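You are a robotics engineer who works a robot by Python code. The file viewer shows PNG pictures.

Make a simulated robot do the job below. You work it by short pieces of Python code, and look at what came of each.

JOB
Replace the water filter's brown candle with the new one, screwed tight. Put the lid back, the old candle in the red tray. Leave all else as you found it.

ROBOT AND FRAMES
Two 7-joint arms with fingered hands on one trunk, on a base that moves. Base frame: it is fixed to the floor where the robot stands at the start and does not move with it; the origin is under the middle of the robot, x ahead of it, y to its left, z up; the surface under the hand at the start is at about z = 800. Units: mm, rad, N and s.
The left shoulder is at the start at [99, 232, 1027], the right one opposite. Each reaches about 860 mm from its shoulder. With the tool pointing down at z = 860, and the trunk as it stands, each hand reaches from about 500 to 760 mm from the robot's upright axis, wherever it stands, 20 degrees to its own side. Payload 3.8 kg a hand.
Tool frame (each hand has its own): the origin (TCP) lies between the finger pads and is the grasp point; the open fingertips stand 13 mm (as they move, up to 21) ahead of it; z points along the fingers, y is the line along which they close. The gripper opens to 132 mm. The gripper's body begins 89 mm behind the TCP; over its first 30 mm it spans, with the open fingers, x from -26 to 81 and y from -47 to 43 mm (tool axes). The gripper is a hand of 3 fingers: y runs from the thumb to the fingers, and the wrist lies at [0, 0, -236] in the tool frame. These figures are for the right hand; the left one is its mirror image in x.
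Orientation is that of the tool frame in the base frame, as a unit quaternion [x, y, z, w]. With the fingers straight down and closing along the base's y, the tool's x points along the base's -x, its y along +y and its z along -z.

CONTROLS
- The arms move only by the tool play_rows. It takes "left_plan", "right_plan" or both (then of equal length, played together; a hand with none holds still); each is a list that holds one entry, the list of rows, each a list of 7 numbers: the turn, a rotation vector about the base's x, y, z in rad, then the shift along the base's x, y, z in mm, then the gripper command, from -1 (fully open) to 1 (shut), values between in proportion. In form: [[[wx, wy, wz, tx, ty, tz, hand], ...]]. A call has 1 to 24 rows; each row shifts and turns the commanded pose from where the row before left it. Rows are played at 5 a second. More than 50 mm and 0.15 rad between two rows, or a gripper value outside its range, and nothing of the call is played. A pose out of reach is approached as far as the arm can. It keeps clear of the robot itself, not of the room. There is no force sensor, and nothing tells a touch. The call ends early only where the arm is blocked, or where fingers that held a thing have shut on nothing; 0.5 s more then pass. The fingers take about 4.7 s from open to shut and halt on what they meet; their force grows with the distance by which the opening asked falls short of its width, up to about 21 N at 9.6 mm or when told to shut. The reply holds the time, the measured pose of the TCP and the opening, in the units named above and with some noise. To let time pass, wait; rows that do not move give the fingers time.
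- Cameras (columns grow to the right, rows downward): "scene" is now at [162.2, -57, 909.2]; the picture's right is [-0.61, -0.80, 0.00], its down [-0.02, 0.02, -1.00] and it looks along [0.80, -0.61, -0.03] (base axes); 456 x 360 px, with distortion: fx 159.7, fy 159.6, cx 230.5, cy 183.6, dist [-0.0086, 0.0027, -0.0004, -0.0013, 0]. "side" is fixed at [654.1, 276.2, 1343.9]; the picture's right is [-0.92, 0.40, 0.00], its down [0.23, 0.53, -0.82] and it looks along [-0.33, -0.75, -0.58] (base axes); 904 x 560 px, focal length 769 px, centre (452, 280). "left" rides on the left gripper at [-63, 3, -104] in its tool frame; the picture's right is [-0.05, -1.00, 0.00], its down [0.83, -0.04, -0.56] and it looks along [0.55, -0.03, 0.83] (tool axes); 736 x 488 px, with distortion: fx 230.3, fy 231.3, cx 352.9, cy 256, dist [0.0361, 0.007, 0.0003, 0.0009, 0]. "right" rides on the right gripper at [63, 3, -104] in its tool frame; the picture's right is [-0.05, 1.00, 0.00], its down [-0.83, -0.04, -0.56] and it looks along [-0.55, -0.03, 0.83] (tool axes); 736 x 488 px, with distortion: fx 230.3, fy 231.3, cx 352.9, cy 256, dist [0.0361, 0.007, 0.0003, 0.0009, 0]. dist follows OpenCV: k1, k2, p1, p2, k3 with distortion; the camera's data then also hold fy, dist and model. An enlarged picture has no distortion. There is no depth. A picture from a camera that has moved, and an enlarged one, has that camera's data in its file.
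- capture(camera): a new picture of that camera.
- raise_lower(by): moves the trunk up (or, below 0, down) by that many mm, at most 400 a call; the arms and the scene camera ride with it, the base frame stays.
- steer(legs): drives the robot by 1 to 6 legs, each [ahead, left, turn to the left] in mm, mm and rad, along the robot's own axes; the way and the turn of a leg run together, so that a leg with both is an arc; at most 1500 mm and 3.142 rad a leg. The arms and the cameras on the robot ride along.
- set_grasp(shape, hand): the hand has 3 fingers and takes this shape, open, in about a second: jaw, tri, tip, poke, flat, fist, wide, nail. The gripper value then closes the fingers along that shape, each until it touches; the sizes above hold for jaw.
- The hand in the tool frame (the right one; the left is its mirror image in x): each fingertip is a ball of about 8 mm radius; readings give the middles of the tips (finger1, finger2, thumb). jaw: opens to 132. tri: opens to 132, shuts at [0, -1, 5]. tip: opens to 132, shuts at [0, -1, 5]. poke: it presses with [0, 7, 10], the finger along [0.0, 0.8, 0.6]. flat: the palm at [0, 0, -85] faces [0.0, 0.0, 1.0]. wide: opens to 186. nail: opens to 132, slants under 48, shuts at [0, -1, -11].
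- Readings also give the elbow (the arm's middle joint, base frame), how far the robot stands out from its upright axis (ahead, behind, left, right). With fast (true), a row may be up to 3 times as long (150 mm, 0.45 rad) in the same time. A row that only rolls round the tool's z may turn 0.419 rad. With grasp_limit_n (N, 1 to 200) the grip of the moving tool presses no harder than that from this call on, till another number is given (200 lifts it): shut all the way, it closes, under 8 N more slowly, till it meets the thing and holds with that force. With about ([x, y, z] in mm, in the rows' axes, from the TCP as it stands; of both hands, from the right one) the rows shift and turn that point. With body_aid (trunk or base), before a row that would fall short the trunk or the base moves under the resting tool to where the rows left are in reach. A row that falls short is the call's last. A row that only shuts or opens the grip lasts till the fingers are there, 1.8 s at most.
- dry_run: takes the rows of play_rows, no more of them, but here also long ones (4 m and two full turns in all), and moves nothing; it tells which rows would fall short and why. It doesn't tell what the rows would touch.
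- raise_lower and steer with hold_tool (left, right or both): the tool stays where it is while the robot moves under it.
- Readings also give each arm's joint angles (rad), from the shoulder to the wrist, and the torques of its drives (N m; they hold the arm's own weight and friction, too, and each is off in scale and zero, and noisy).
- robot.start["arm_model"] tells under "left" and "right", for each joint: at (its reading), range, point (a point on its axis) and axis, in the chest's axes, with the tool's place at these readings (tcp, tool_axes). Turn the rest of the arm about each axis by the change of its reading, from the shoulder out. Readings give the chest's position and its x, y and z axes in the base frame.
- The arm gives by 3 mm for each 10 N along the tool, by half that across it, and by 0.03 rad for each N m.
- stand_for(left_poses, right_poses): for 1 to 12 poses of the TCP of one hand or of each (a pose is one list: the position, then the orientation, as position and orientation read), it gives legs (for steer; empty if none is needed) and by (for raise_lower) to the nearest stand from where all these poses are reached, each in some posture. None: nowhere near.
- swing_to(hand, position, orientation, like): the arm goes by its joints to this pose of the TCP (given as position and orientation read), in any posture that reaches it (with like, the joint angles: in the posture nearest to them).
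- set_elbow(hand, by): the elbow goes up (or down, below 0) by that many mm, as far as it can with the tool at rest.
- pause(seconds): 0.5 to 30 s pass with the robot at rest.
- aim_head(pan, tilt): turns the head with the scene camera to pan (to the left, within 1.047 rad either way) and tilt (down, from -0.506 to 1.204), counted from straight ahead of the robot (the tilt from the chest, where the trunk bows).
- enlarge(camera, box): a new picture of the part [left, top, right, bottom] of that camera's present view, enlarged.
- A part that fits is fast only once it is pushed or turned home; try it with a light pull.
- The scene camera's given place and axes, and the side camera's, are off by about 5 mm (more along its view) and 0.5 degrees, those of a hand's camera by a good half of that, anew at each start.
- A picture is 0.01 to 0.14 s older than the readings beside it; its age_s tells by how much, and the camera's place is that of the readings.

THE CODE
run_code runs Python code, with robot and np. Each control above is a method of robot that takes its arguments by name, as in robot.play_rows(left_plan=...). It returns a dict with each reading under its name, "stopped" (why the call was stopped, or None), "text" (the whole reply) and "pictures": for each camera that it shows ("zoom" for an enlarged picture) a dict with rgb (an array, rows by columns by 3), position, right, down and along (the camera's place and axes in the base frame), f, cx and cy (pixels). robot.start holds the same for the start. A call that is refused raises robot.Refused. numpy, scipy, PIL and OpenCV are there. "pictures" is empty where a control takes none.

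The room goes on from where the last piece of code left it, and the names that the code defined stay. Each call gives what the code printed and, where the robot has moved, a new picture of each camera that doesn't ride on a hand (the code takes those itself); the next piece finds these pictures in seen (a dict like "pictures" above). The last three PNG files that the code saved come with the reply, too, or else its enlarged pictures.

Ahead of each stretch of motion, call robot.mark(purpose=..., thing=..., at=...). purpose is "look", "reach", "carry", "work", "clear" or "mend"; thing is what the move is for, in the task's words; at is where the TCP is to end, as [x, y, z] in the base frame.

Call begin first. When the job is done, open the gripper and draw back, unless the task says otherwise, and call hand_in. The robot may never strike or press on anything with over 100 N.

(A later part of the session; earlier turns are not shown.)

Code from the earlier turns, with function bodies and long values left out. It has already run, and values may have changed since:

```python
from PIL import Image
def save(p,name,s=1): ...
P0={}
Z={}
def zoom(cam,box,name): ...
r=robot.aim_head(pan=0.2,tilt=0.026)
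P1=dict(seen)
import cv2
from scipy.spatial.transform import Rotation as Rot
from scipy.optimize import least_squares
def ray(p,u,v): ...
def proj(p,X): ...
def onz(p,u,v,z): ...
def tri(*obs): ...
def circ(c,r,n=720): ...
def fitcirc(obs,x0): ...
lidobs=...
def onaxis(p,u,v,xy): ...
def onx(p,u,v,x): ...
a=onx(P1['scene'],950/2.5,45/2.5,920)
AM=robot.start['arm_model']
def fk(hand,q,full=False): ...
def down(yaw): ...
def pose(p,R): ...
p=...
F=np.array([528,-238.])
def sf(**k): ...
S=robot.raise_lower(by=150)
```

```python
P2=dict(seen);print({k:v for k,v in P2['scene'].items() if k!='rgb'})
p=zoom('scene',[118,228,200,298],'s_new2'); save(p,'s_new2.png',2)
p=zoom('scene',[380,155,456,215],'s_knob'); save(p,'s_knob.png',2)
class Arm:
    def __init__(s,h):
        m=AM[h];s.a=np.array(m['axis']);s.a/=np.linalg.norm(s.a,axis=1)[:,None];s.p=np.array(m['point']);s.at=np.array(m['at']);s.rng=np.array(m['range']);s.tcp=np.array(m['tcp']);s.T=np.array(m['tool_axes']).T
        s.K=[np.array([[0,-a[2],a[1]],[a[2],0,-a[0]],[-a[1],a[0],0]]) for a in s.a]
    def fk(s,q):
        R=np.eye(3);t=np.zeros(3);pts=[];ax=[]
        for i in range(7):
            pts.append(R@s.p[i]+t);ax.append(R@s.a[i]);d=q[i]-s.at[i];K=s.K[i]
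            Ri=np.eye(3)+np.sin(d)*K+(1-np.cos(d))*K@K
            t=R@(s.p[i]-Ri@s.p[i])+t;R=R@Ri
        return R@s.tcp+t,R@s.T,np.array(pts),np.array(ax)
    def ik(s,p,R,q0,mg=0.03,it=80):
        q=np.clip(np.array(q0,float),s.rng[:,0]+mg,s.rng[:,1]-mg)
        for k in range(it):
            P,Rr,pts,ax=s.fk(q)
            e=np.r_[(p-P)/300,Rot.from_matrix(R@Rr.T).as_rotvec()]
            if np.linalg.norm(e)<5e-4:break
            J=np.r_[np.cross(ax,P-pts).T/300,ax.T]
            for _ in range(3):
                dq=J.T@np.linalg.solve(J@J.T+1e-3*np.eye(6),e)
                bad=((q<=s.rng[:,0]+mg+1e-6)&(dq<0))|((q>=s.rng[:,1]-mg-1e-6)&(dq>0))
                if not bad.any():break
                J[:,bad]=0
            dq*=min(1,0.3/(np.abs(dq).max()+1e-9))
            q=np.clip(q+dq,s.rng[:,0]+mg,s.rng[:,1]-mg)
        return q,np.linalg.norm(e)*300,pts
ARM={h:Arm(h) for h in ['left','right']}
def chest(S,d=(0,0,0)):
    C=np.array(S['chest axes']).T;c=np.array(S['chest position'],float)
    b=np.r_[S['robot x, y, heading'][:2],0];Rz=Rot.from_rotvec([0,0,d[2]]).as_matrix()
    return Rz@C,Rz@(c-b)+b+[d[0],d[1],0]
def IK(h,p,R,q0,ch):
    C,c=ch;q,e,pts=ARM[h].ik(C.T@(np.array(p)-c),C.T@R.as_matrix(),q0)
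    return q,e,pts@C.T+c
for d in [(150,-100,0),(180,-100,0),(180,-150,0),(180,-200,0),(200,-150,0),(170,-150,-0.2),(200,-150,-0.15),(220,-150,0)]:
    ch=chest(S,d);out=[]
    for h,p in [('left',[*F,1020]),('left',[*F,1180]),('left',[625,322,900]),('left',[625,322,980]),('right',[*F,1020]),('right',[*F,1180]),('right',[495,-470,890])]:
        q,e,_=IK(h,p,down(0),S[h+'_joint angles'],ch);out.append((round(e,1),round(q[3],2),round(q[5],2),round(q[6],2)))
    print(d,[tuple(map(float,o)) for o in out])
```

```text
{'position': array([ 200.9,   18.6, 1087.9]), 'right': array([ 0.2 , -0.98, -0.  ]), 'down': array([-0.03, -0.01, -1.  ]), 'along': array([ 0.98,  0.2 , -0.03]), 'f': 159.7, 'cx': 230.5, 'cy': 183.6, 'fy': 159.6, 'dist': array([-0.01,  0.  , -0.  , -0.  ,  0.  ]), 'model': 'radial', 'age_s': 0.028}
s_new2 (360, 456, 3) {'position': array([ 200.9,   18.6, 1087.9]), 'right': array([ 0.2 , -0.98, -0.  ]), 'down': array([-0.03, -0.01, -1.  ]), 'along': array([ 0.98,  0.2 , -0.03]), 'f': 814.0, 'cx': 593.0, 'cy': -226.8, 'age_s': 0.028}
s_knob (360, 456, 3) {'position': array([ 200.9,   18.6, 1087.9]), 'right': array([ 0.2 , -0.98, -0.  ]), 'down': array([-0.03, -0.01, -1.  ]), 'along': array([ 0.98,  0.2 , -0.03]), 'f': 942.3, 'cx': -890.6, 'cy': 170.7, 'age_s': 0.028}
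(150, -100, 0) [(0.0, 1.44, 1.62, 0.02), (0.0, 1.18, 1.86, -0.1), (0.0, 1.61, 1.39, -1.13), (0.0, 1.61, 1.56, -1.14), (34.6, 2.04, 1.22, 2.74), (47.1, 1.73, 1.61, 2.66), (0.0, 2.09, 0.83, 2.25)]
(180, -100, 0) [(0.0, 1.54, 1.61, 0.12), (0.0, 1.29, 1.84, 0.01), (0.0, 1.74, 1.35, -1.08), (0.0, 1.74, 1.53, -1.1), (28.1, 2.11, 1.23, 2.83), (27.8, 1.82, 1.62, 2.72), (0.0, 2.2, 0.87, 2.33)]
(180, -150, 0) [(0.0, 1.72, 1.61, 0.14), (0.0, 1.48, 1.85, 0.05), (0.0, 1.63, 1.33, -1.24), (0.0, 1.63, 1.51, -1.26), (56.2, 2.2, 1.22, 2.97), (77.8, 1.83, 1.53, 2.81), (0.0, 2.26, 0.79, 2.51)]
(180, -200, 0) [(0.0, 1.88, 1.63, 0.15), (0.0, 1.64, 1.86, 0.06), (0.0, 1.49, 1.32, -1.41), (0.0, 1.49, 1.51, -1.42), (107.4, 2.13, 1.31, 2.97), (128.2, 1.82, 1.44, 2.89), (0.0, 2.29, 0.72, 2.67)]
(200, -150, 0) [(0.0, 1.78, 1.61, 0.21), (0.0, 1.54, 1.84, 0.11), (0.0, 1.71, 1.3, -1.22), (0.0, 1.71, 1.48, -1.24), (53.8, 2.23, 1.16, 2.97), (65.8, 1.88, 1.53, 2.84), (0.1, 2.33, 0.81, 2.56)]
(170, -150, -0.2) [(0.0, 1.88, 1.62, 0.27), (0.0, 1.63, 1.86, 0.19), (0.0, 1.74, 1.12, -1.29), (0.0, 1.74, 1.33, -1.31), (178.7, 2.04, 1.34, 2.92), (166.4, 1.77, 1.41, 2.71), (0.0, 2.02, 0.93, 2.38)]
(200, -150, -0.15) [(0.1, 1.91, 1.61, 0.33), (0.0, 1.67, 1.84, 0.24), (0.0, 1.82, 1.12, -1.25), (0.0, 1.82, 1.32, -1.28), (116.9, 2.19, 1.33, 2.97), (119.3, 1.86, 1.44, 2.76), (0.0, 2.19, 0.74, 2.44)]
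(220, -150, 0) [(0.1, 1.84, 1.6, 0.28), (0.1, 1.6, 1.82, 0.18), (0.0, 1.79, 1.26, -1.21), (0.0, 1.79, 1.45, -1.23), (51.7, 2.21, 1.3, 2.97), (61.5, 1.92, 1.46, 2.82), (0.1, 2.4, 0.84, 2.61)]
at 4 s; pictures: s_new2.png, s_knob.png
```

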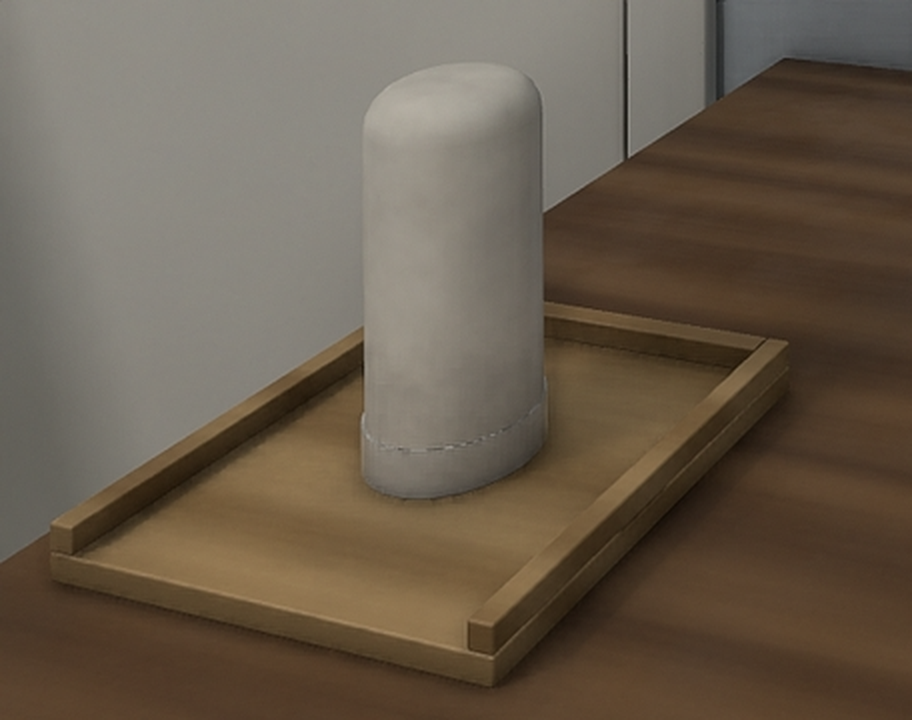

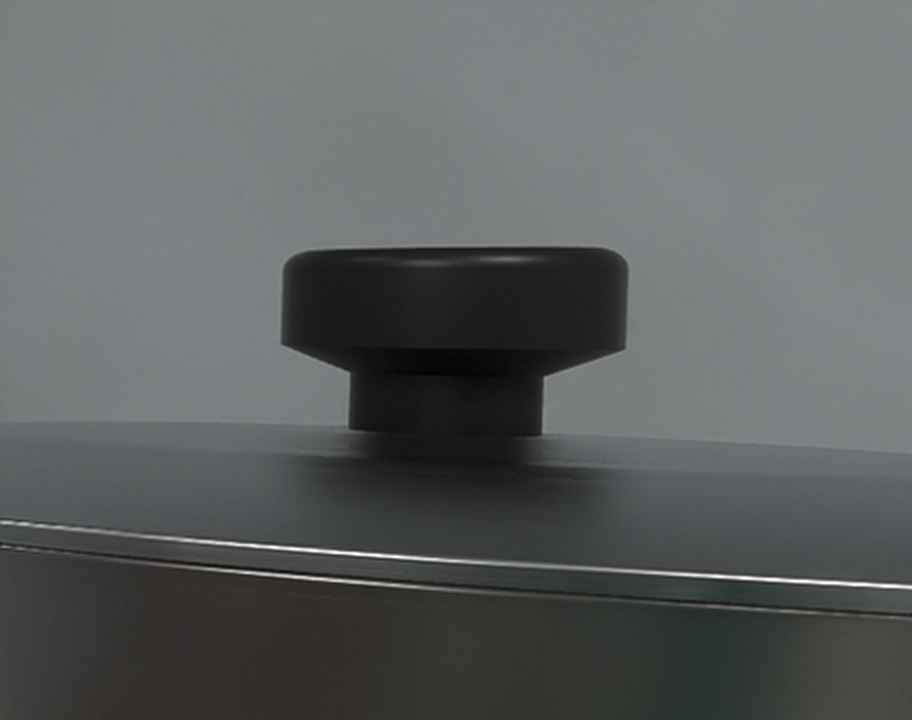

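```python
print('knob top',tri((Z['s_knob'],455/2,249/2),(Z['side_lid'],419,116)))
for uv in [(455,248),(455,348),(448,374),(448,432),(282,300),(628,300)]:
    print(uv,onaxis(Z['s_knob'],uv[0]/2,uv[1]/2,F)[0])
a,b=Z['s_new'],Z['s_new2']
for n,u,v in [('bFL',(88,604),(52,582)),('bFR',(546,645),(494,686)),('bBR',(837,536),(789,384)),('bFRtop',(546,616),(494,657)),('cand base ctr',(497,541),(455,461)),('cand top',(494,154),(453,86))]:
    print(n,tri((a,u[0]/2,u[1]/2),(b,v[0]/2,v[1]/2)))
for d in [(120,-100,0),(150,-100,0),(150,-130,0),(180,-150,0)]:
    ch=chest(S,d);print(d)
    for h,p in [('right',[*F,1020]),('right',[*F,1180]),('right',[495,-470,890])]:
        q=S[h+'_joint angles']
        for yaw in [0.8,1.6,3.1]:
            q,e,pts=IK(h,p,down(yaw),q,ch);print('  ',p[2],yaw,round(e,1),q,pts[3])
```

```text
knob top (array([ 527.95, -239.26, 1091.82]), [2.2, 2.2])
(455, 248) [ 526.73 -239.6  1093.86]
(455, 348) [ 526.55 -239.82 1079.65]
(448, 374) [ 526.91 -239.38 1075.93]
(448, 432) [ 526.8  -239.51 1067.67]
(282, 300) [ 536.49 -226.37 1086.42]
(628, 300) [ 516.74 -251.19 1086.53]
bFL (array([556.14, 396.21, 802.76]), [0.5, 0.5])
bFR (array([546.43, 259.11, 801.83]), [0.4, 0.4])
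bBR (array([689.23, 249.86, 800.06]), [0.2, 0.2])
bFRtop (array([546.93, 259.37, 808.59]), [0.4, 0.4])
cand base ctr (array([613.64, 317.88, 810.77]), [0.3, 0.3])
cand top (array([616.05, 318.95, 919.36]), [0.2, 0.2])
(120, -100, 0)
   1020 0.8 38.6 [-1.12  2.54  1.57  1.97 -1.24  1.34  1.91] [ 353.33 -536.67 1293.9 ]
   1020 1.6 38.6 [-1.12  2.54  1.57  1.97 -1.24  1.34  1.11] [ 353.33 -536.67 1293.9 ]
   1020 3.1 38.6 [-1.12  2.54  1.57  1.97 -1.24  1.34 -0.39] [ 353.33 -536.67 1293.89]
   1180 0.8 65.0 [-0.73  2.54  1.5   1.65 -0.95  1.61  1.82] [ 339.13 -526.96 1330.7 ]
   1180 1.6 65.0 [-0.73  2.54  1.5   1.65 -0.95  1.61  1.02] [ 339.13 -526.96 1330.7 ]
   1180 3.1 57.1 [-0.75  2.54  1.53  1.68 -0.96  1.62 -0.48] [ 340.86 -528.19 1326.81]
   890 0.8 0.0 [-0.75  2.36  0.52  1.97 -1.2   0.83  1.38] [ 293.6  -576.14 1320.22]
   890 1.6 0.0 [-0.81  2.32  0.61  1.97 -1.25  0.87  0.6 ] [ 289.16 -585.04 1310.3 ]
   890 3.1 0.0 [-0.91  2.28  0.73  1.96 -1.3   0.93 -0.88] [ 284.13 -594.58 1298.03]
(150, -100, 0)
   1020 0.8 36.0 [-0.87  2.54  1.3   2.03 -1.13  1.22  1.95] [ 383.12 -536.46 1294.66]
   1020 1.6 34.1 [-0.86  2.54  1.29  2.04 -1.13  1.21  1.14] [ 382.96 -536.28 1295.28]
   1020 3.1 34.6 [-1.12  2.54  1.59  2.01 -1.24  1.37 -0.29] [ 367.31 -526.39 1333.83]
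   1180 0.8 42.5 [-0.71  2.54  1.53  1.75 -0.92  1.62  1.87] [ 367.87 -526.48 1332.98]
   1180 1.6 42.4 [-0.71  2.54  1.53  1.75 -0.92  1.62  1.07] [ 367.87 -526.47 1332.99]
   1180 3.1 45.5 [-0.69  2.54  1.5   1.74 -0.91  1.62 -0.43] [ 366.62 -525.67 1335.56]
   890 0.8 0.0 [-0.67  2.29  0.45  2.09 -1.29  0.84  1.45] [ 301.65 -590.66 1319.91]
   890 1.6 0.0 [-0.72  2.26  0.52  2.09 -1.32  0.87  0.67] [ 298.04 -597.15 1312.04]
   890 3.1 0.0 [-0.79  2.22  0.61  2.08 -1.36  0.92 -0.82] [ 293.91 -604.3  1302.37]
(150, -130, 0)
   1020 0.8 64.4 [-0.85  2.54  1.3   2.04 -1.13  1.18  2.01] [ 382.28 -565.58 1297.74]
   1020 1.6 68.6 [-1.11  2.54  1.61  2.01 -1.26  1.34  1.28] [ 366.55 -555.88 1335.41]
   1020 3.1 74.1 [-0.87  2.54  1.33  2.01 -1.15  1.2  -0.26] [ 382.88 -566.24 1295.5 ]
   1180 0.8 70.4 [-0.7   2.54  1.52  1.76 -0.91  1.57  1.93] [ 366.48 -555.74 1335.66]
   1180 1.6 70.4 [-0.7   2.54  1.52  1.76 -0.91  1.57  1.13] [ 366.48 -555.74 1335.67]
   1180 3.1 61.9 [-0.71  2.54  1.55  1.78 -0.92  1.57 -0.38] [ 367.78 -556.58 1332.98]
   890 0.8 0.0 [-0.7   2.36  0.5   2.12 -1.3   0.81  1.56] [ 318.92 -605.47 1326.48]
   890 1.6 0.0 [-0.75  2.33  0.57  2.12 -1.33  0.85  0.77] [ 315.4  -613.27 1317.79]
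   890 3.1 0.0 [-0.82  2.29  0.67  2.12 -1.37  0.9  -0.72] [ 311.23 -622.04 1306.83]
(180, -150, 0)
   1020 0.8 83.9 [-0.83  2.54  1.33  2.09 -1.14  1.17  2.14] [ 411.2  -584.6  1301.33]
   1020 1.6 83.9 [-0.83  2.54  1.33  2.1  -1.14  1.17  1.34] [ 411.2  -584.6  1301.33]
   1020 3.1 87.7 [-0.84  2.54  1.35  2.09 -1.15  1.19 -0.14] [ 411.91 -585.32 1298.87]
   1180 0.8 64.1 [-0.66  2.54  1.55  1.86 -0.88  1.53  2.  ] [ 394.03 -574.75 1339.92]
   1180 1.6 64.0 [-0.66  2.54  1.55  1.86 -0.88  1.53  1.2 ] [ 394.02 -574.75 1339.93]
   1180 3.1 83.8 [-0.57  2.54  1.43  1.81 -0.83  1.5  -0.31] [ 386.2  -570.73 1353.29]
   890 0.8 0.0 [-0.65  2.35  0.48  2.26 -1.39  0.8   1.71] [ 342.76 -627.38 1329.98]
   890 1.6 0.0 [-0.69  2.32  0.53  2.26 -1.41  0.83  0.91] [ 340.3  -633.11 1323.56]
   890 3.1 0.0 [-0.74  2.29  0.6   2.25 -1.44  0.87 -0.58] [ 337.14 -640.17 1314.98]
at 4 s; pictures: none, as the robot has not moved
```

```python
def show(S,hs=('left','right')):
    print('stopped',S['stopped'],'t',S['clock'],'base',S['robot x, y, heading'],'chest',S['chest position'])
    for h in hs:
        R=Rot.from_quat(S[h+'_orientation'])
        print(h,S[h+'_position'],'rv',np.round((R*down(0).inv()).as_rotvec(),3).tolist(),'z',np.round(R.as_matrix()[:,2],3).tolist(),'w',S[h+'_width'],'\n  q',S[h+'_joint angles'],'\n  tq',S[h+'_joint torques'],'\n  tips',S[h+'_fingertips'],'elbow',S[h+'_elbow'])
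robot.mark(purpose='reach',thing='lid',at=[579,-157,1199])
S=robot.steer(legs=[[140,-105,0]])
show(S)
S=robot.aim_head(pan=-0.55,tilt=0.2)
P3={c:robot.capture(camera=c)['pictures'][c] for c in ['left','right']}
save(P3['left'],'left.png',1.5);save(P3['right'],'right.png',1.5)
```

```text
stopped None t 6.0 base [139.3, -108.1, 0.003] chest [139.7, -108.8, 1167.6]
left [578.1, -159.4, 1199.7] rv [0.0, 0.002, 0.0] z [-0.002, 0.0, -1.0] w 132.1 
  q [2.166, 0.478, -1.087, 1.196, -1.257, 1.925, -0.276] 
  tq [22.48, 8.94, 5.88, -1.96, -0.2, 0.17, -0.1] 
  tips [[-11.7, 73.7, 5.4], [12.2, 73.1, 4.9], [0.1, -74.9, 3.4]] elbow [475.7, 96.6, 1324.6]
right [466.6, -504.3, 1138.6] rv [0.0, 0.002, 0.002] z [-0.002, -0.0, -1.0] w 131.7 
  q [-0.155, 1.969, 0.796, 1.918, -1.059, 1.791, 2.159] 
  tq [4.29, 8.52, 7.19, -2.03, 0.04, 0.14, 0.03] 
  tips [[12.4, 73.8, 4.9], [-12.8, 74.2, 5.9], [0.3, -75.1, 4.5]] elbow [212.1, -641.7, 1297.2]
at 7 s; pictures: scene, side, left.png, right.png
```

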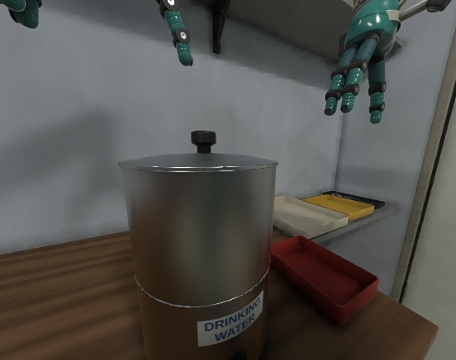

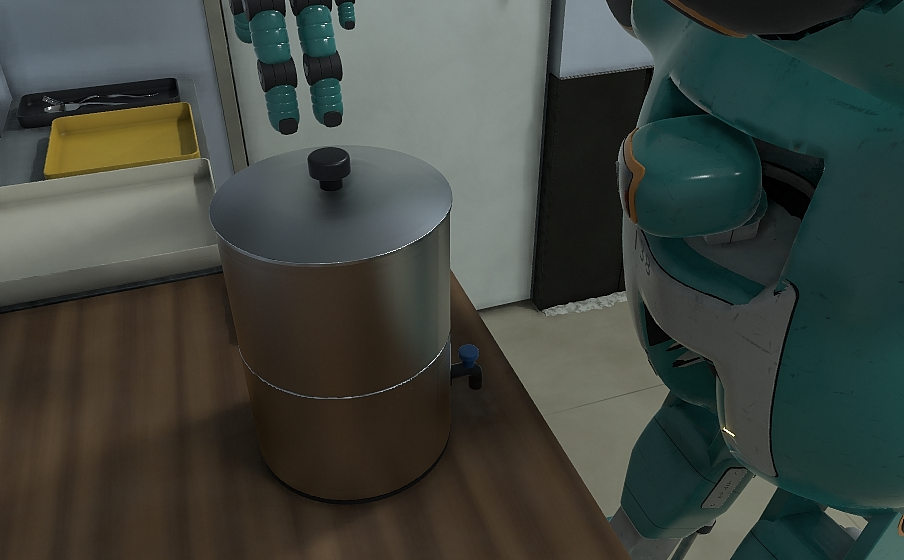

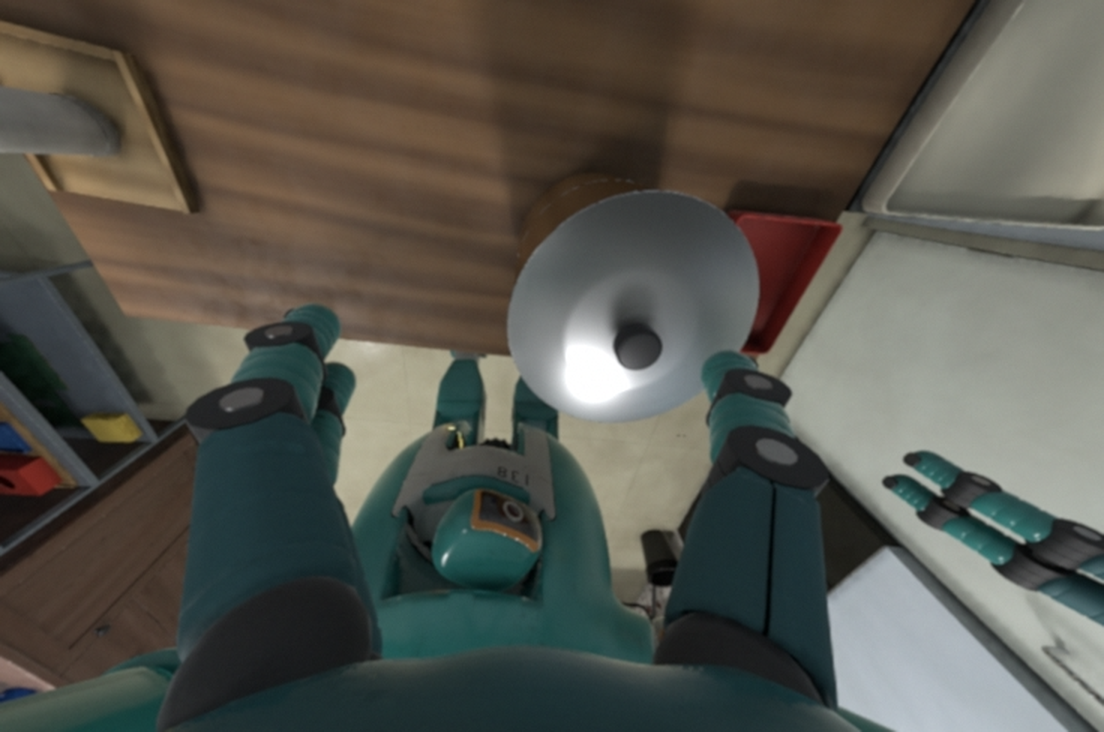

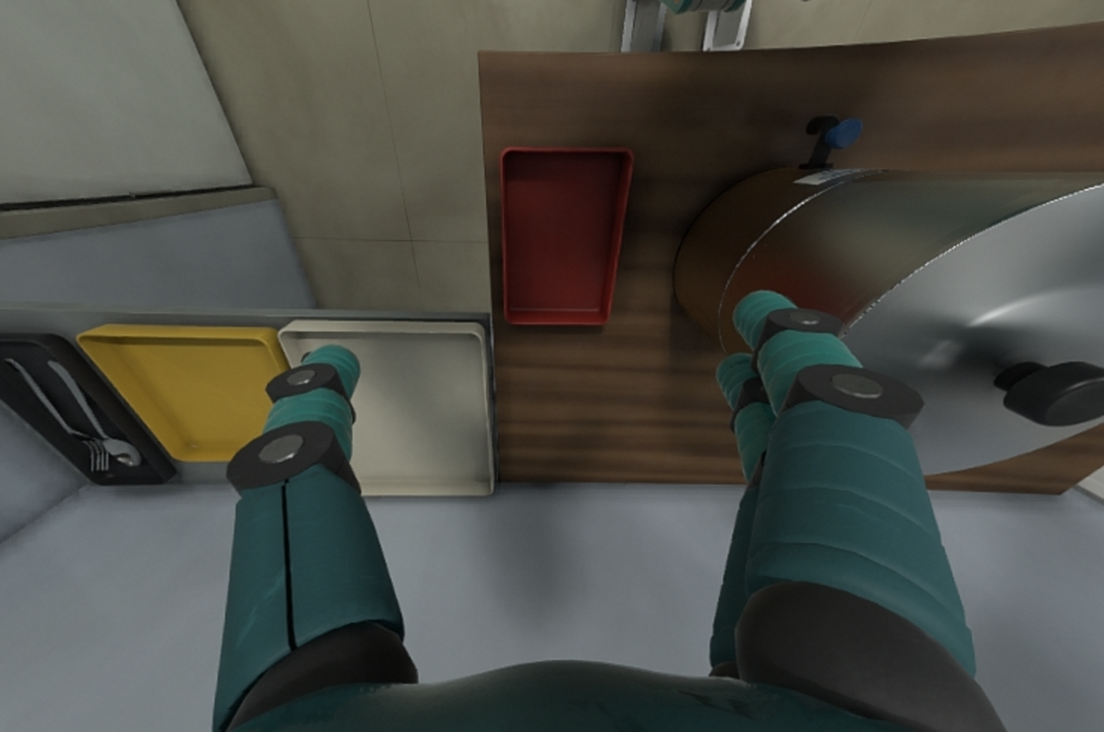

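```python
P3.update(seen)
print(tri((P3['left'],639/1.5,349/1.5),(P3['scene'],203.5,131.5),(Z['side_lid'],419,116)))
print(fitcirc([(P3['left'],[(508/1.5,325/1.5),(540/1.5,243/1.5),(600/1.5,201/1.5),(660/1.5,190/1.5),(730/1.5,218/1.5),(759/1.5,285/1.5),(690/1.5,398/1.5),(610/1.5,421/1.5),(540/1.5,395/1.5)]),lidobs[0],(P3['scene'],[(118,163.5),(200,168.5),(279,163)])],[528,-238,1056,92]))
def G(w): return float(np.clip(1-2*w/132,-1,1))
def cur(h): return np.array(S[h+'_position'],float),Rot.from_quat(S[h+'_orientation'])
def seg(p0,R0,p1,R1,g,step=35,ang=0.13,n=None):
    d=np.array(p1,float)-p0;w=(R1*R0.inv()).as_rotvec()
    n=n or max(1,int(np.ceil(np.linalg.norm(d)/step)),int(np.ceil(np.linalg.norm(w)/ang)))
    return [[*map(float,w/n),*map(float,d/n),g] for _ in range(n)]
def path(h,wps):
    p,R=cur(h);rows=[]
    for w in wps:
        kw=w[3] if len(w)>3 else {}
        R1=w[1] if w[1] is not None else R
        rows+=seg(p,R,w[0],R1,w[2],**kw);p=np.array(w[0],float);R=R1
    return rows
def play(left=None,right=None,**k):
    global S
    n=max(len(left or []),len(right or []))
    pl={}
    for h,r in (('left',left),('right',right)):
        if r: pl[h]=r+[[0,0,0,0,0,0,r[-1][6]]]*(n-len(r))
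    for i in range(0,n,24):
        S=robot.play_rows(**{h+'_plan':[r[i:i+24]] for h,r in pl.items()},**k)
        if S['stopped']: print(S['text']);break
    show(S,list(pl));return S['stopped'] is None
def dry(left=None,right=None,**k):
    pl={h+'_plan':[r] for h,r in (('left',left),('right',right)) if r}
    print(robot.dry_run(**pl,**k)['text'])
def cap(c,name=None,s=1.5):
    p=robot.capture(camera=c)['pictures'][c]
    if name: Z[name]=p;save(p,name+'.png',s)
    return p
robot.mark(purpose='reach',thing='lid',at=[528,-239,1094])
play(left=path('left',[([528,-239,1135],down(0),G(70),dict(step=25))]))
cap('left','l1');
```

```text
(array([ 529.26, -237.77, 1092.91]), [1.8, 3.8, 2.4])
(array([ 529.22, -237.73, 1056.21,   92.29]), array([0.11, 0.33, 0.13, 0.02, 0.1 , 0.46, 0.21, 0.38, 0.95, 0.45, 0.39,
       0.36, 0.17, 0.12, 0.08, 0.26, 1.11, 1.32, 0.7 , 1.79, 1.29, 2.51,
       2.55, 4.27]))
stopped None t 8.9 base [139.6, -108.3, 0.003] chest [138.5, -108.0, 1168.9]
left [526.9, -237.7, 1135.6] rv [0.002, -0.004, 0.002] z [0.004, 0.002, -1.0] w 75.8 
  q [2.206, 0.337, -1.243, 1.276, -1.187, 1.709, -0.108] 
  tq [19.87, 9.94, 5.94, -2.14, -0.38, -0.02, -0.15] 
  tips [[-12.5, 43.7, 5.0], [11.9, 42.6, 6.6], [0.2, -48.8, 4.6]] elbow [469.8, 49.2, 1319.5]
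at 9 s; pictures: scene, side, l1.png
```

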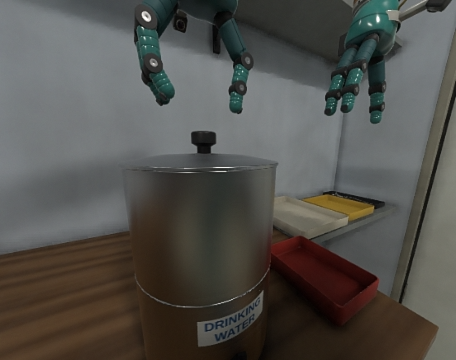

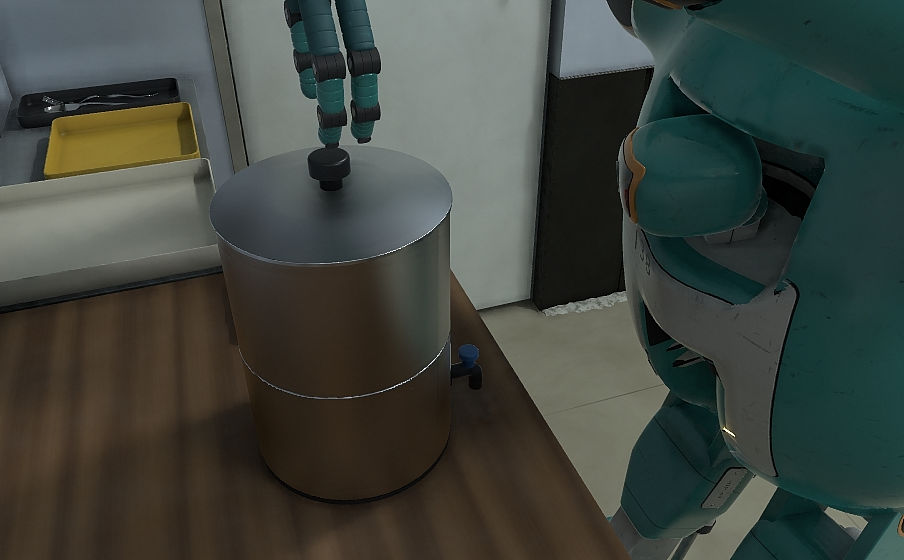

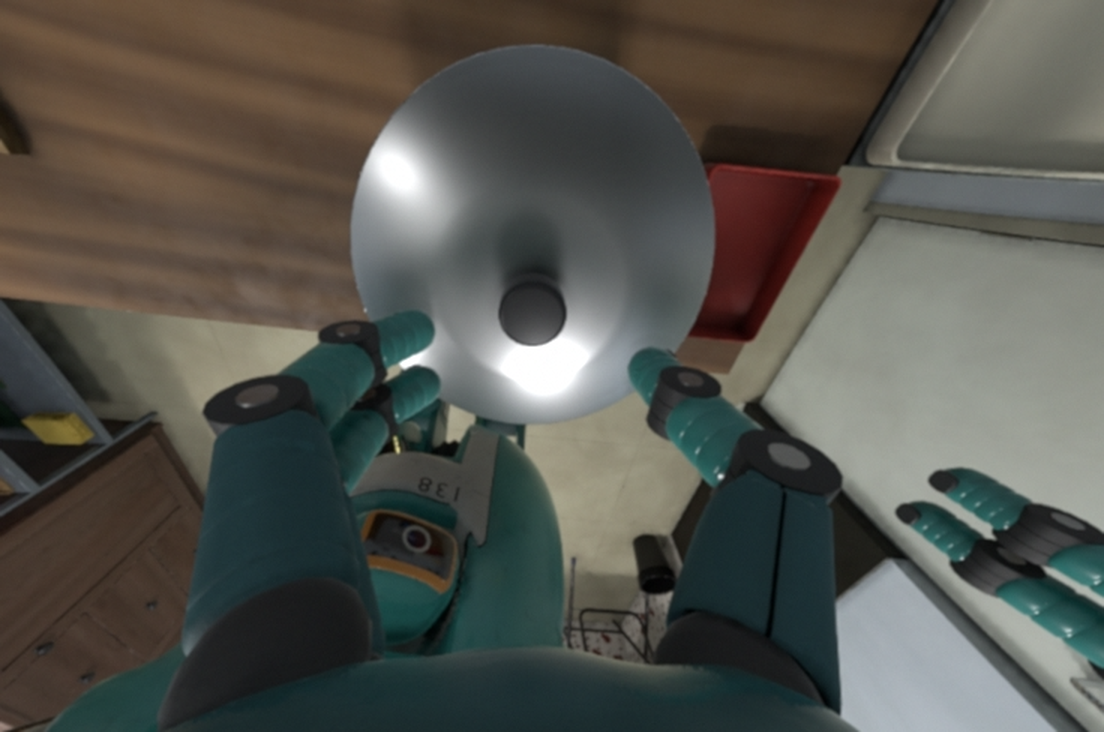

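```python
print(tri((P3['left'],639/1.5,349/1.5),(Z['l1'],532.5/1.5,315/1.5)),onz(Z['l1'],532.5/1.5,315/1.5,1091))
def tips(h):
    p,R=cur(h);return R.apply(np.array(S[h+'_fingertips']))+p
def overlay(p,pts,name,s=2,curves=()):
    im=cv2.resize(p['rgb'],None,fx=s,fy=s,interpolation=cv2.INTER_CUBIC).copy()
    if len(pts):
        for u in proj(p,np.array(pts)): cv2.drawMarker(im,(int(round(u[0]*s)),int(round(u[1]*s))),(255,0,0),cv2.MARKER_CROSS,10,1)
    for C in curves:
        for u in proj(p,C[::10]): cv2.circle(im,(int(round(u[0]*s)),int(round(u[1]*s))),1,(255,255,0),-1)
    Image.fromarray(im).save(name+'.png')
T=tips('left');print(T)
p=zoom('scene',[130,70,280,180],'a');overlay(p,list(T)+[[528,-238,1091]],'a',2)
overlay(Z['l1'],list(T)+[[528,-238,1091]],'b',1.5,[circ([528,-238,1056],92.3)])
```

```text
(array([ 526.86, -239.37, 1085.62]), [0.5, 0.5]) [ 528.56 -239.09 1091.  ]
[[ 539.33 -193.97 1130.74]
 [ 514.94 -195.11 1129.04]
 [ 526.82 -286.49 1130.9 ]]
a (360, 456, 3) {'position': array([ 330. , -158.2, 1072. ]), 'right': array([-0.52, -0.85,  0.  ]), 'down': array([-0.17,  0.1 , -0.98]), 'along': array([ 0.84, -0.51, -0.2 ]), 'f': 483.9, 'cx': 304.8, 'cy': 358.0, 'age_s': 0.053}
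at 9 s; pictures: a.png, b.png
```

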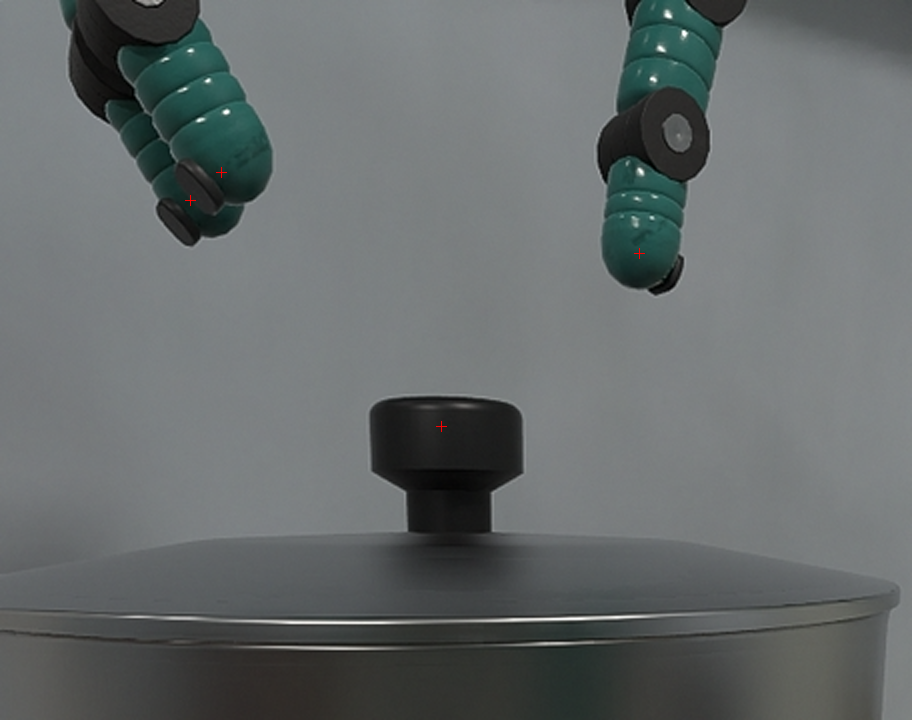

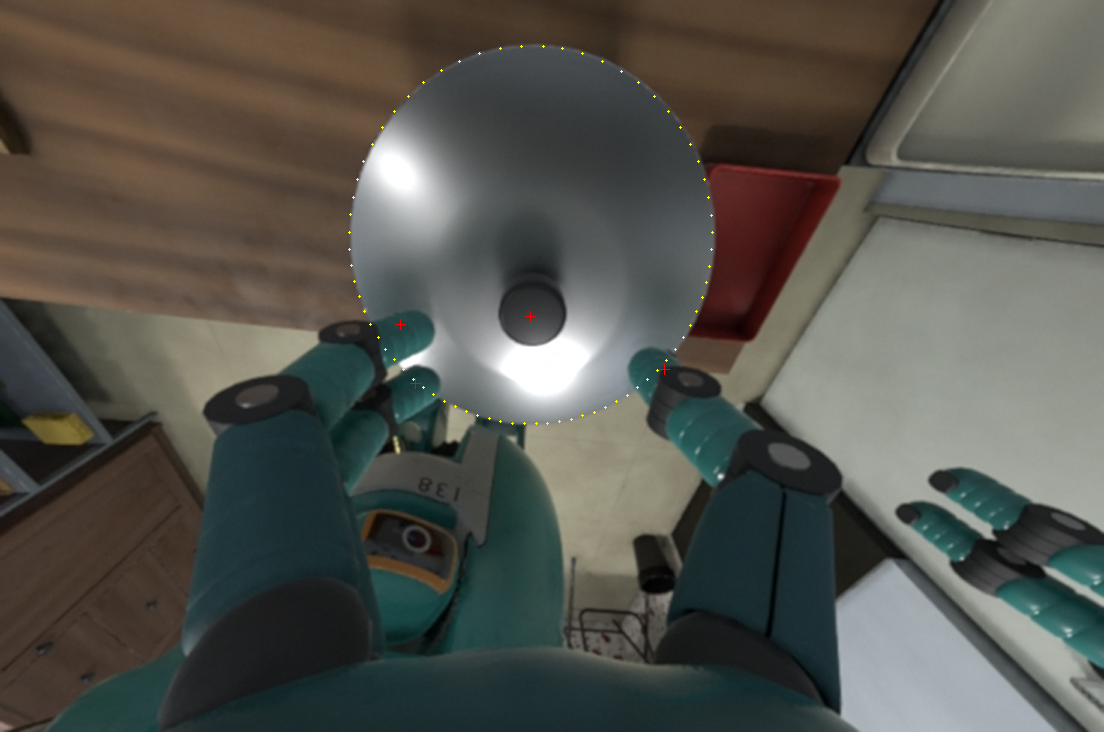

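```python
robot.mark(purpose='reach',thing='lid',at=[528,-239,1089])
rows=path('left',[([528,-239,1089],down(0),G(52),dict(n=3))])+[[0,0,0,0,0,0,1]]
play(left=rows)
cap('left','l2');p=zoom('scene',[130,90,280,200],'a');save(p,'a.png',2)
```

```text
stopped None t 12.1 base [139.6, -108.3, 0.003] chest [138.5, -107.9, 1168.9]
left [529.3, -239.7, 1089.9] rv [0.0, -0.002, 0.002] z [0.002, 0.0, -1.0] w 24.0 
  q [2.138, 0.328, -1.281, 1.344, -1.237, 1.635, -0.079] 
  tq [21.2, 9.56, 6.79, -2.63, -0.34, 0.16, -0.16] 
  tips [[-12.0, 18.2, 5.2], [11.6, 17.1, 5.1], [0.4, -21.5, 4.3]] elbow [481.0, 54.1, 1296.0]
a (360, 456, 3) {'position': array([ 329.9, -158.5, 1072. ]), 'right': array([-0.52, -0.85,  0.  ]), 'down': array([-0.17,  0.1 , -0.98]), 'along': array([ 0.84, -0.51, -0.2 ]), 'f': 484.2, 'cx': 305.0, 'cy': 297.1, 'age_s': 0.026}
at 12 s; pictures: scene, side, l2.png, a.png
```

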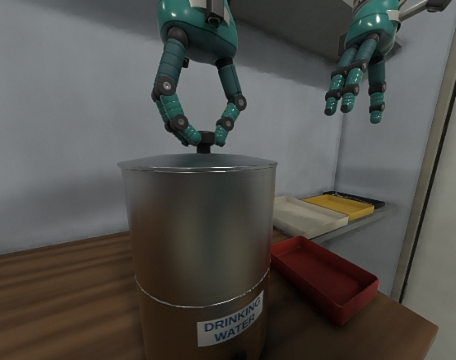

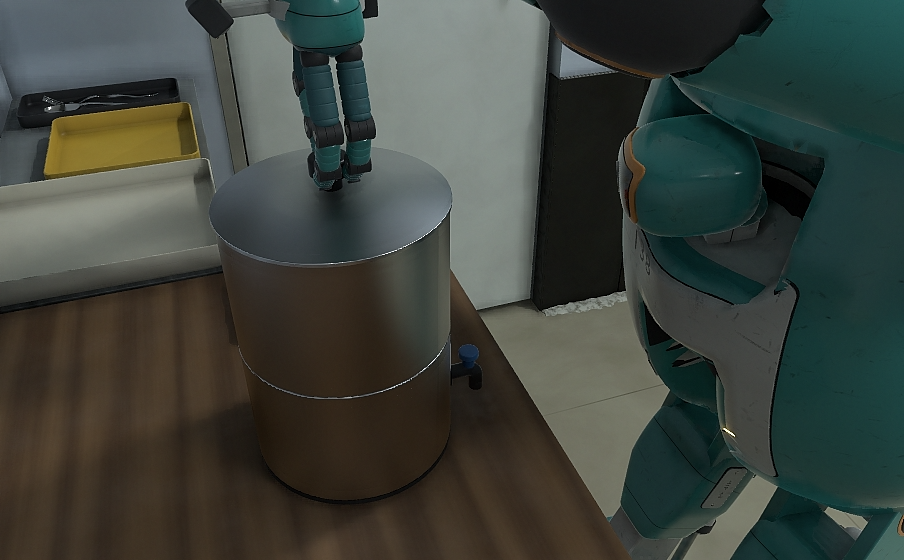

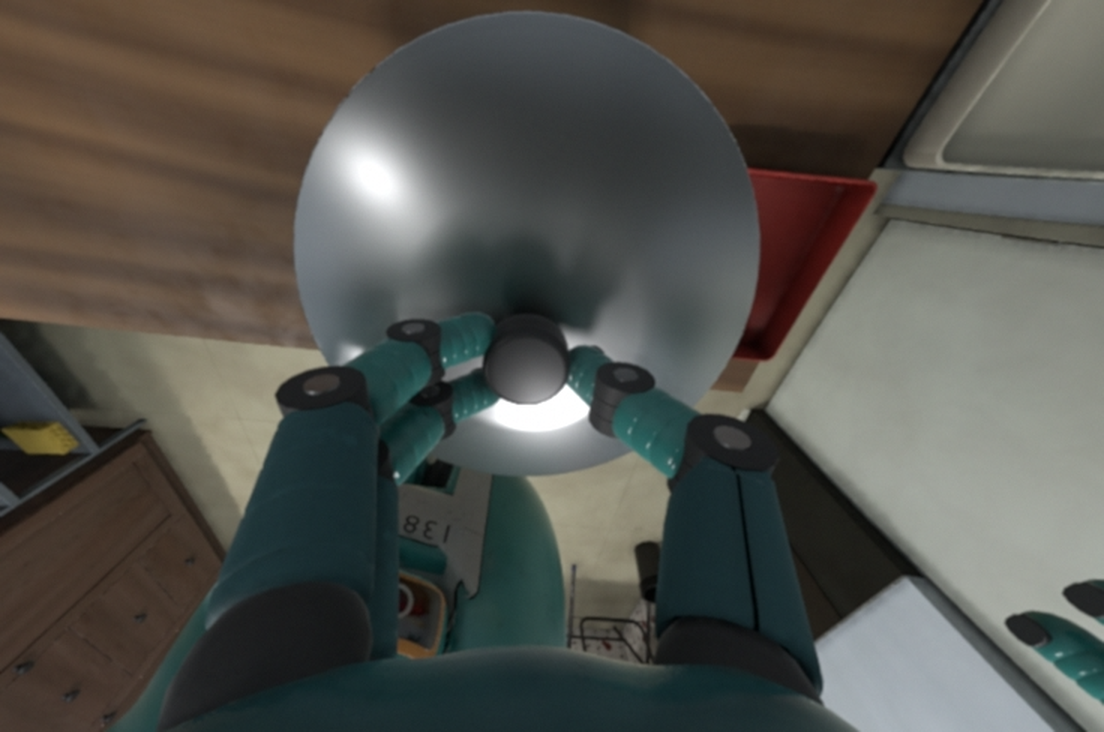

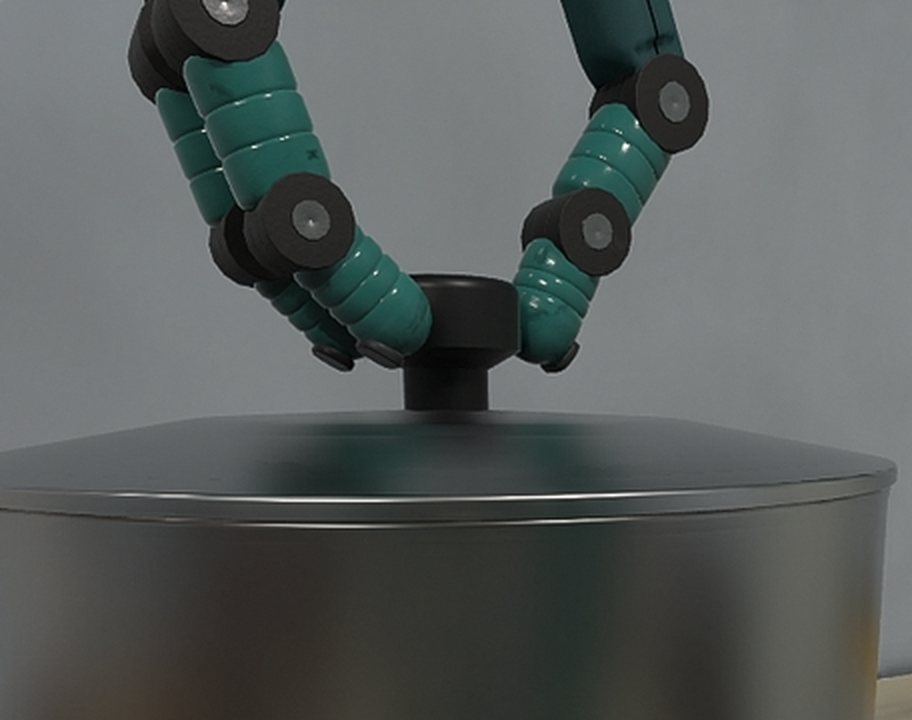

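```python
LIDGRIP=cur('left')[0].copy()
robot.mark(purpose='carry',thing='lid',at=[529,-240,1140])
play(left=[[0,0,0,0,0,d,1] for d in (5,10,15,20)])
cap('left','l3');p=zoom('scene',[100,70,310,200],'lid_up');save(p,'lid_up.png',2)
```

```text
stopped None t 13.4 base [139.6, -108.3, 0.003] chest [138.7, -107.9, 1168.9]
left [529.2, -238.8, 1140.2] rv [0.0, -0.002, 0.002] z [0.002, 0.0, -1.0] w 22.7 
  q [2.21, 0.33, -1.236, 1.257, -1.187, 1.719, -0.117] 
  tq [21.11, 10.08, 6.73, -2.48, -0.3, 0.08, -0.11] 
  tips [[-12.0, 18.2, 5.2], [11.9, 16.0, 4.9], [0.4, -21.5, 4.3]] elbow [468.9, 51.9, 1320.2]
lid_up (360, 456, 3) {'position': array([ 330.1, -158.4, 1071.9]), 'right': array([-0.52, -0.85,  0.  ]), 'down': array([-0.17,  0.1 , -0.98]), 'along': array([ 0.84, -0.51, -0.2 ]), 'f': 345.5, 'cx': 282.7, 'cy': 285.5, 'age_s': 0.045}
at 13 s; pictures: scene, side, l3.png, lid_up.png
```

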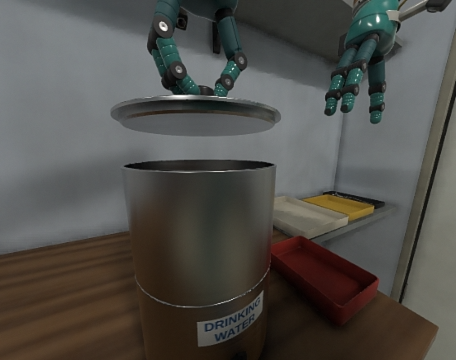

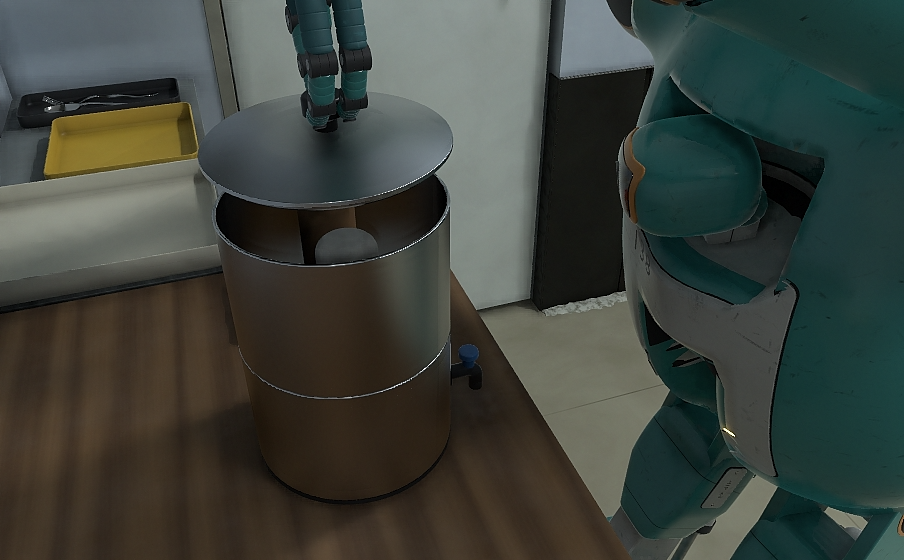

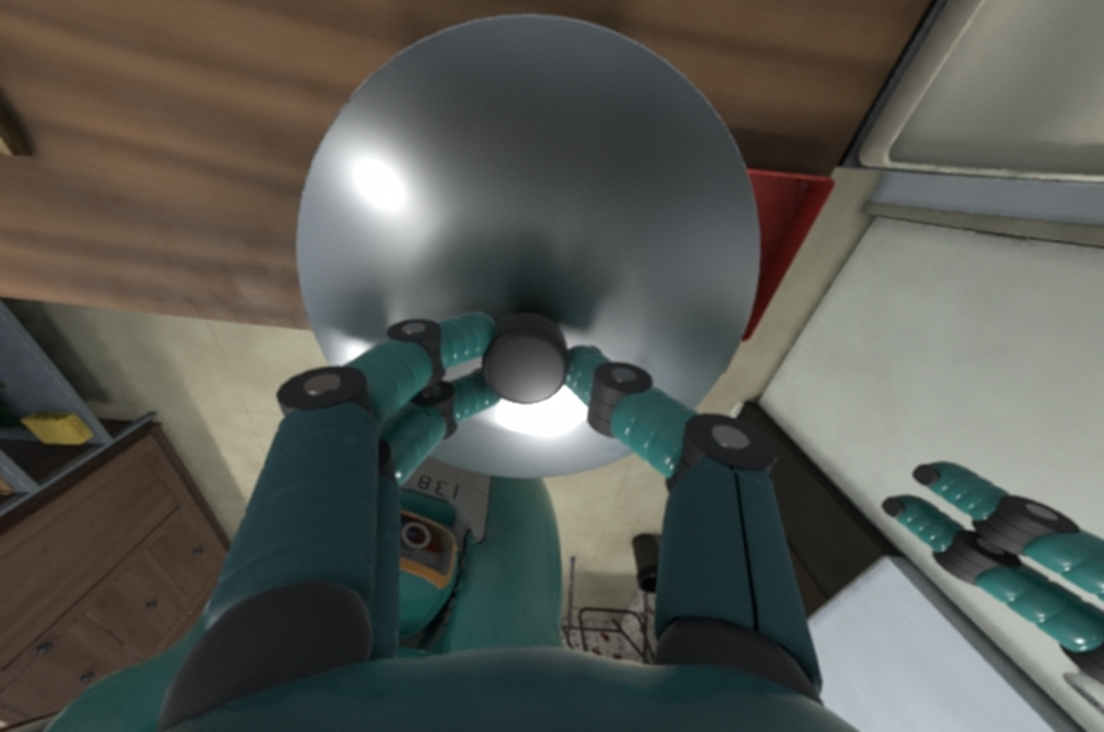

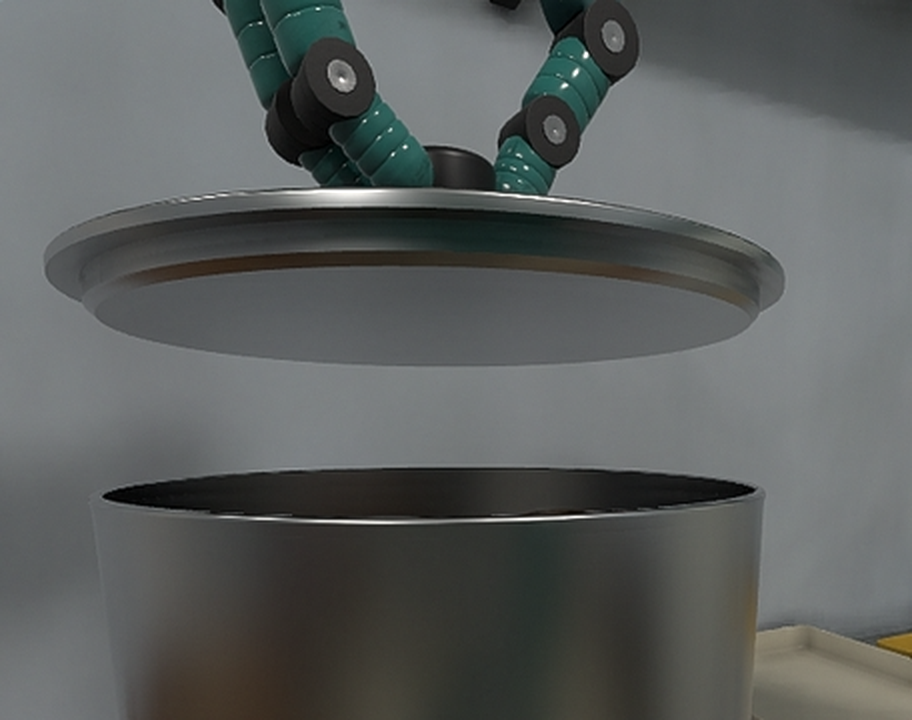

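```python
def fitc_xy(p,pts,xy,z0,r0):
    def res(x):
        C=circ([xy[0],xy[1],x[0]],x[1],3000);out=[]
        for uv in pts:
            o,r=ray(p,*uv);out.append(np.min(np.linalg.norm(np.cross(C-o,r),axis=1)))
        return out
    s=least_squares(res,[z0,r0],diff_step=1e-4);return s.x,s.fun
h2=lambda L,s=2:[(a/s,b/s) for a,b in L]
print('plug bottom',fitc_xy(Z['lid_up'],h2([(95,311),(200,276),(400,266),(600,278),(750,321),(600,361),(450,366),(250,352)]),(528,-239.5),1093,83))
print('rim',fitc_xy(Z['lid_up'],h2([(90,497),(200,515),(400,521),(600,515),(767,491),(600,471),(450,467),(250,473)]),(528,-239.5),1055,90))
print('lid edge',fitc_xy(Z['lid_up'],h2([(44,268),(200,219),(400,207),(600,225),(785,288)]),(528,-239.5),1105,92))
LIDXY=np.array([640,60.])
rows=path('left',[([570,-120,1140],down(0),1),([620,0,1110],down(0),1),([*LIDXY,1020],down(0),1),([*LIDXY,860],down(0),1)])
print(len(rows));dry(left=rows)
```

```text
plug bottom (array([1098.69,   85.96]), array([0.12, 0.09, 0.54, 0.64, 0.37, 0.12, 0.84, 0.06]))
rim (array([1056.28,   91.67]), array([0.  , 0.48, 0.14, 0.09, 0.16, 0.94, 0.06, 0.32]))
lid edge (array([1105.83,   93.73]), array([0.26, 0.46, 0.42, 0.14, 0.24]))
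17
every row is in reach
left fingertips at the last pose, as now bent (base frame): [[652.0, 78.0, 854.0], [628.0, 75.0, 854.0], [640.0, 38.0, 855.0]]
at 13 s; pictures: scene, side
```

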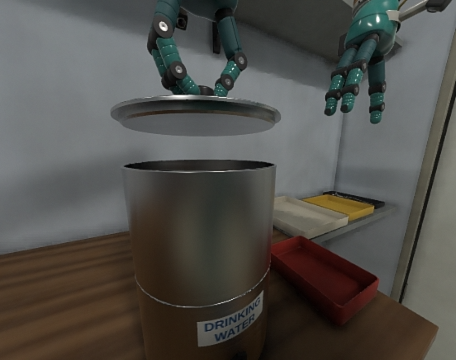

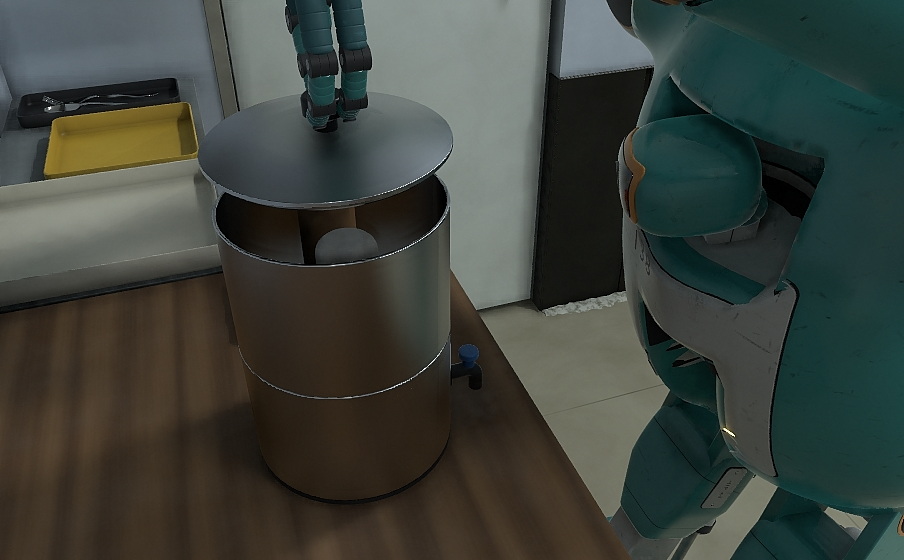

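```python
robot.mark(purpose='carry',thing='lid',at=[640,60,843])
rows=path('left',[([570,-120,1140],down(0),1),([620,0,1110],down(0),1),([*LIDXY,1020],down(0),1),([*LIDXY,880],down(0),1),([*LIDXY,853],down(0),1,dict(n=2)),([*LIDXY,843],down(0),1,dict(n=2))])
play(left=rows)
cap('left','l4');p=zoom('side',[190,120,490,300],'side_in');
```

```text
stopped None t 17.7 base [139.6, -108.3, 0.003] chest [138.8, -107.9, 1168.4]
left [642.3, 57.5, 840.7] rv [0.002, 0.004, 0.0] z [-0.004, 0.002, -1.0] w 22.8 
  q [1.527, 0.908, -1.442, 1.59, -1.616, 1.312, -0.56] 
  tq [22.35, 8.13, 6.94, -0.71, 0.0, 0.12, -0.13] 
  tips [[-12.0, 18.2, 5.2], [11.9, 16.0, 4.9], [0.4, -21.5, 4.3]] elbow [467.7, 286.1, 1156.6]
side_in (560, 904, 3) {'position': array([ 654.1,  276.2, 1343.9]), 'right': array([-0.92,  0.4 ,  0.  ]), 'down': array([ 0.23,  0.53, -0.82]), 'along': array([-0.33, -0.75, -0.58]), 'f': 2318.1, 'cx': 789.5, 'cy': 490.9, 'age_s': 0.043}
at 18 s; pictures: scene, side, l4.png, side_in.png
```

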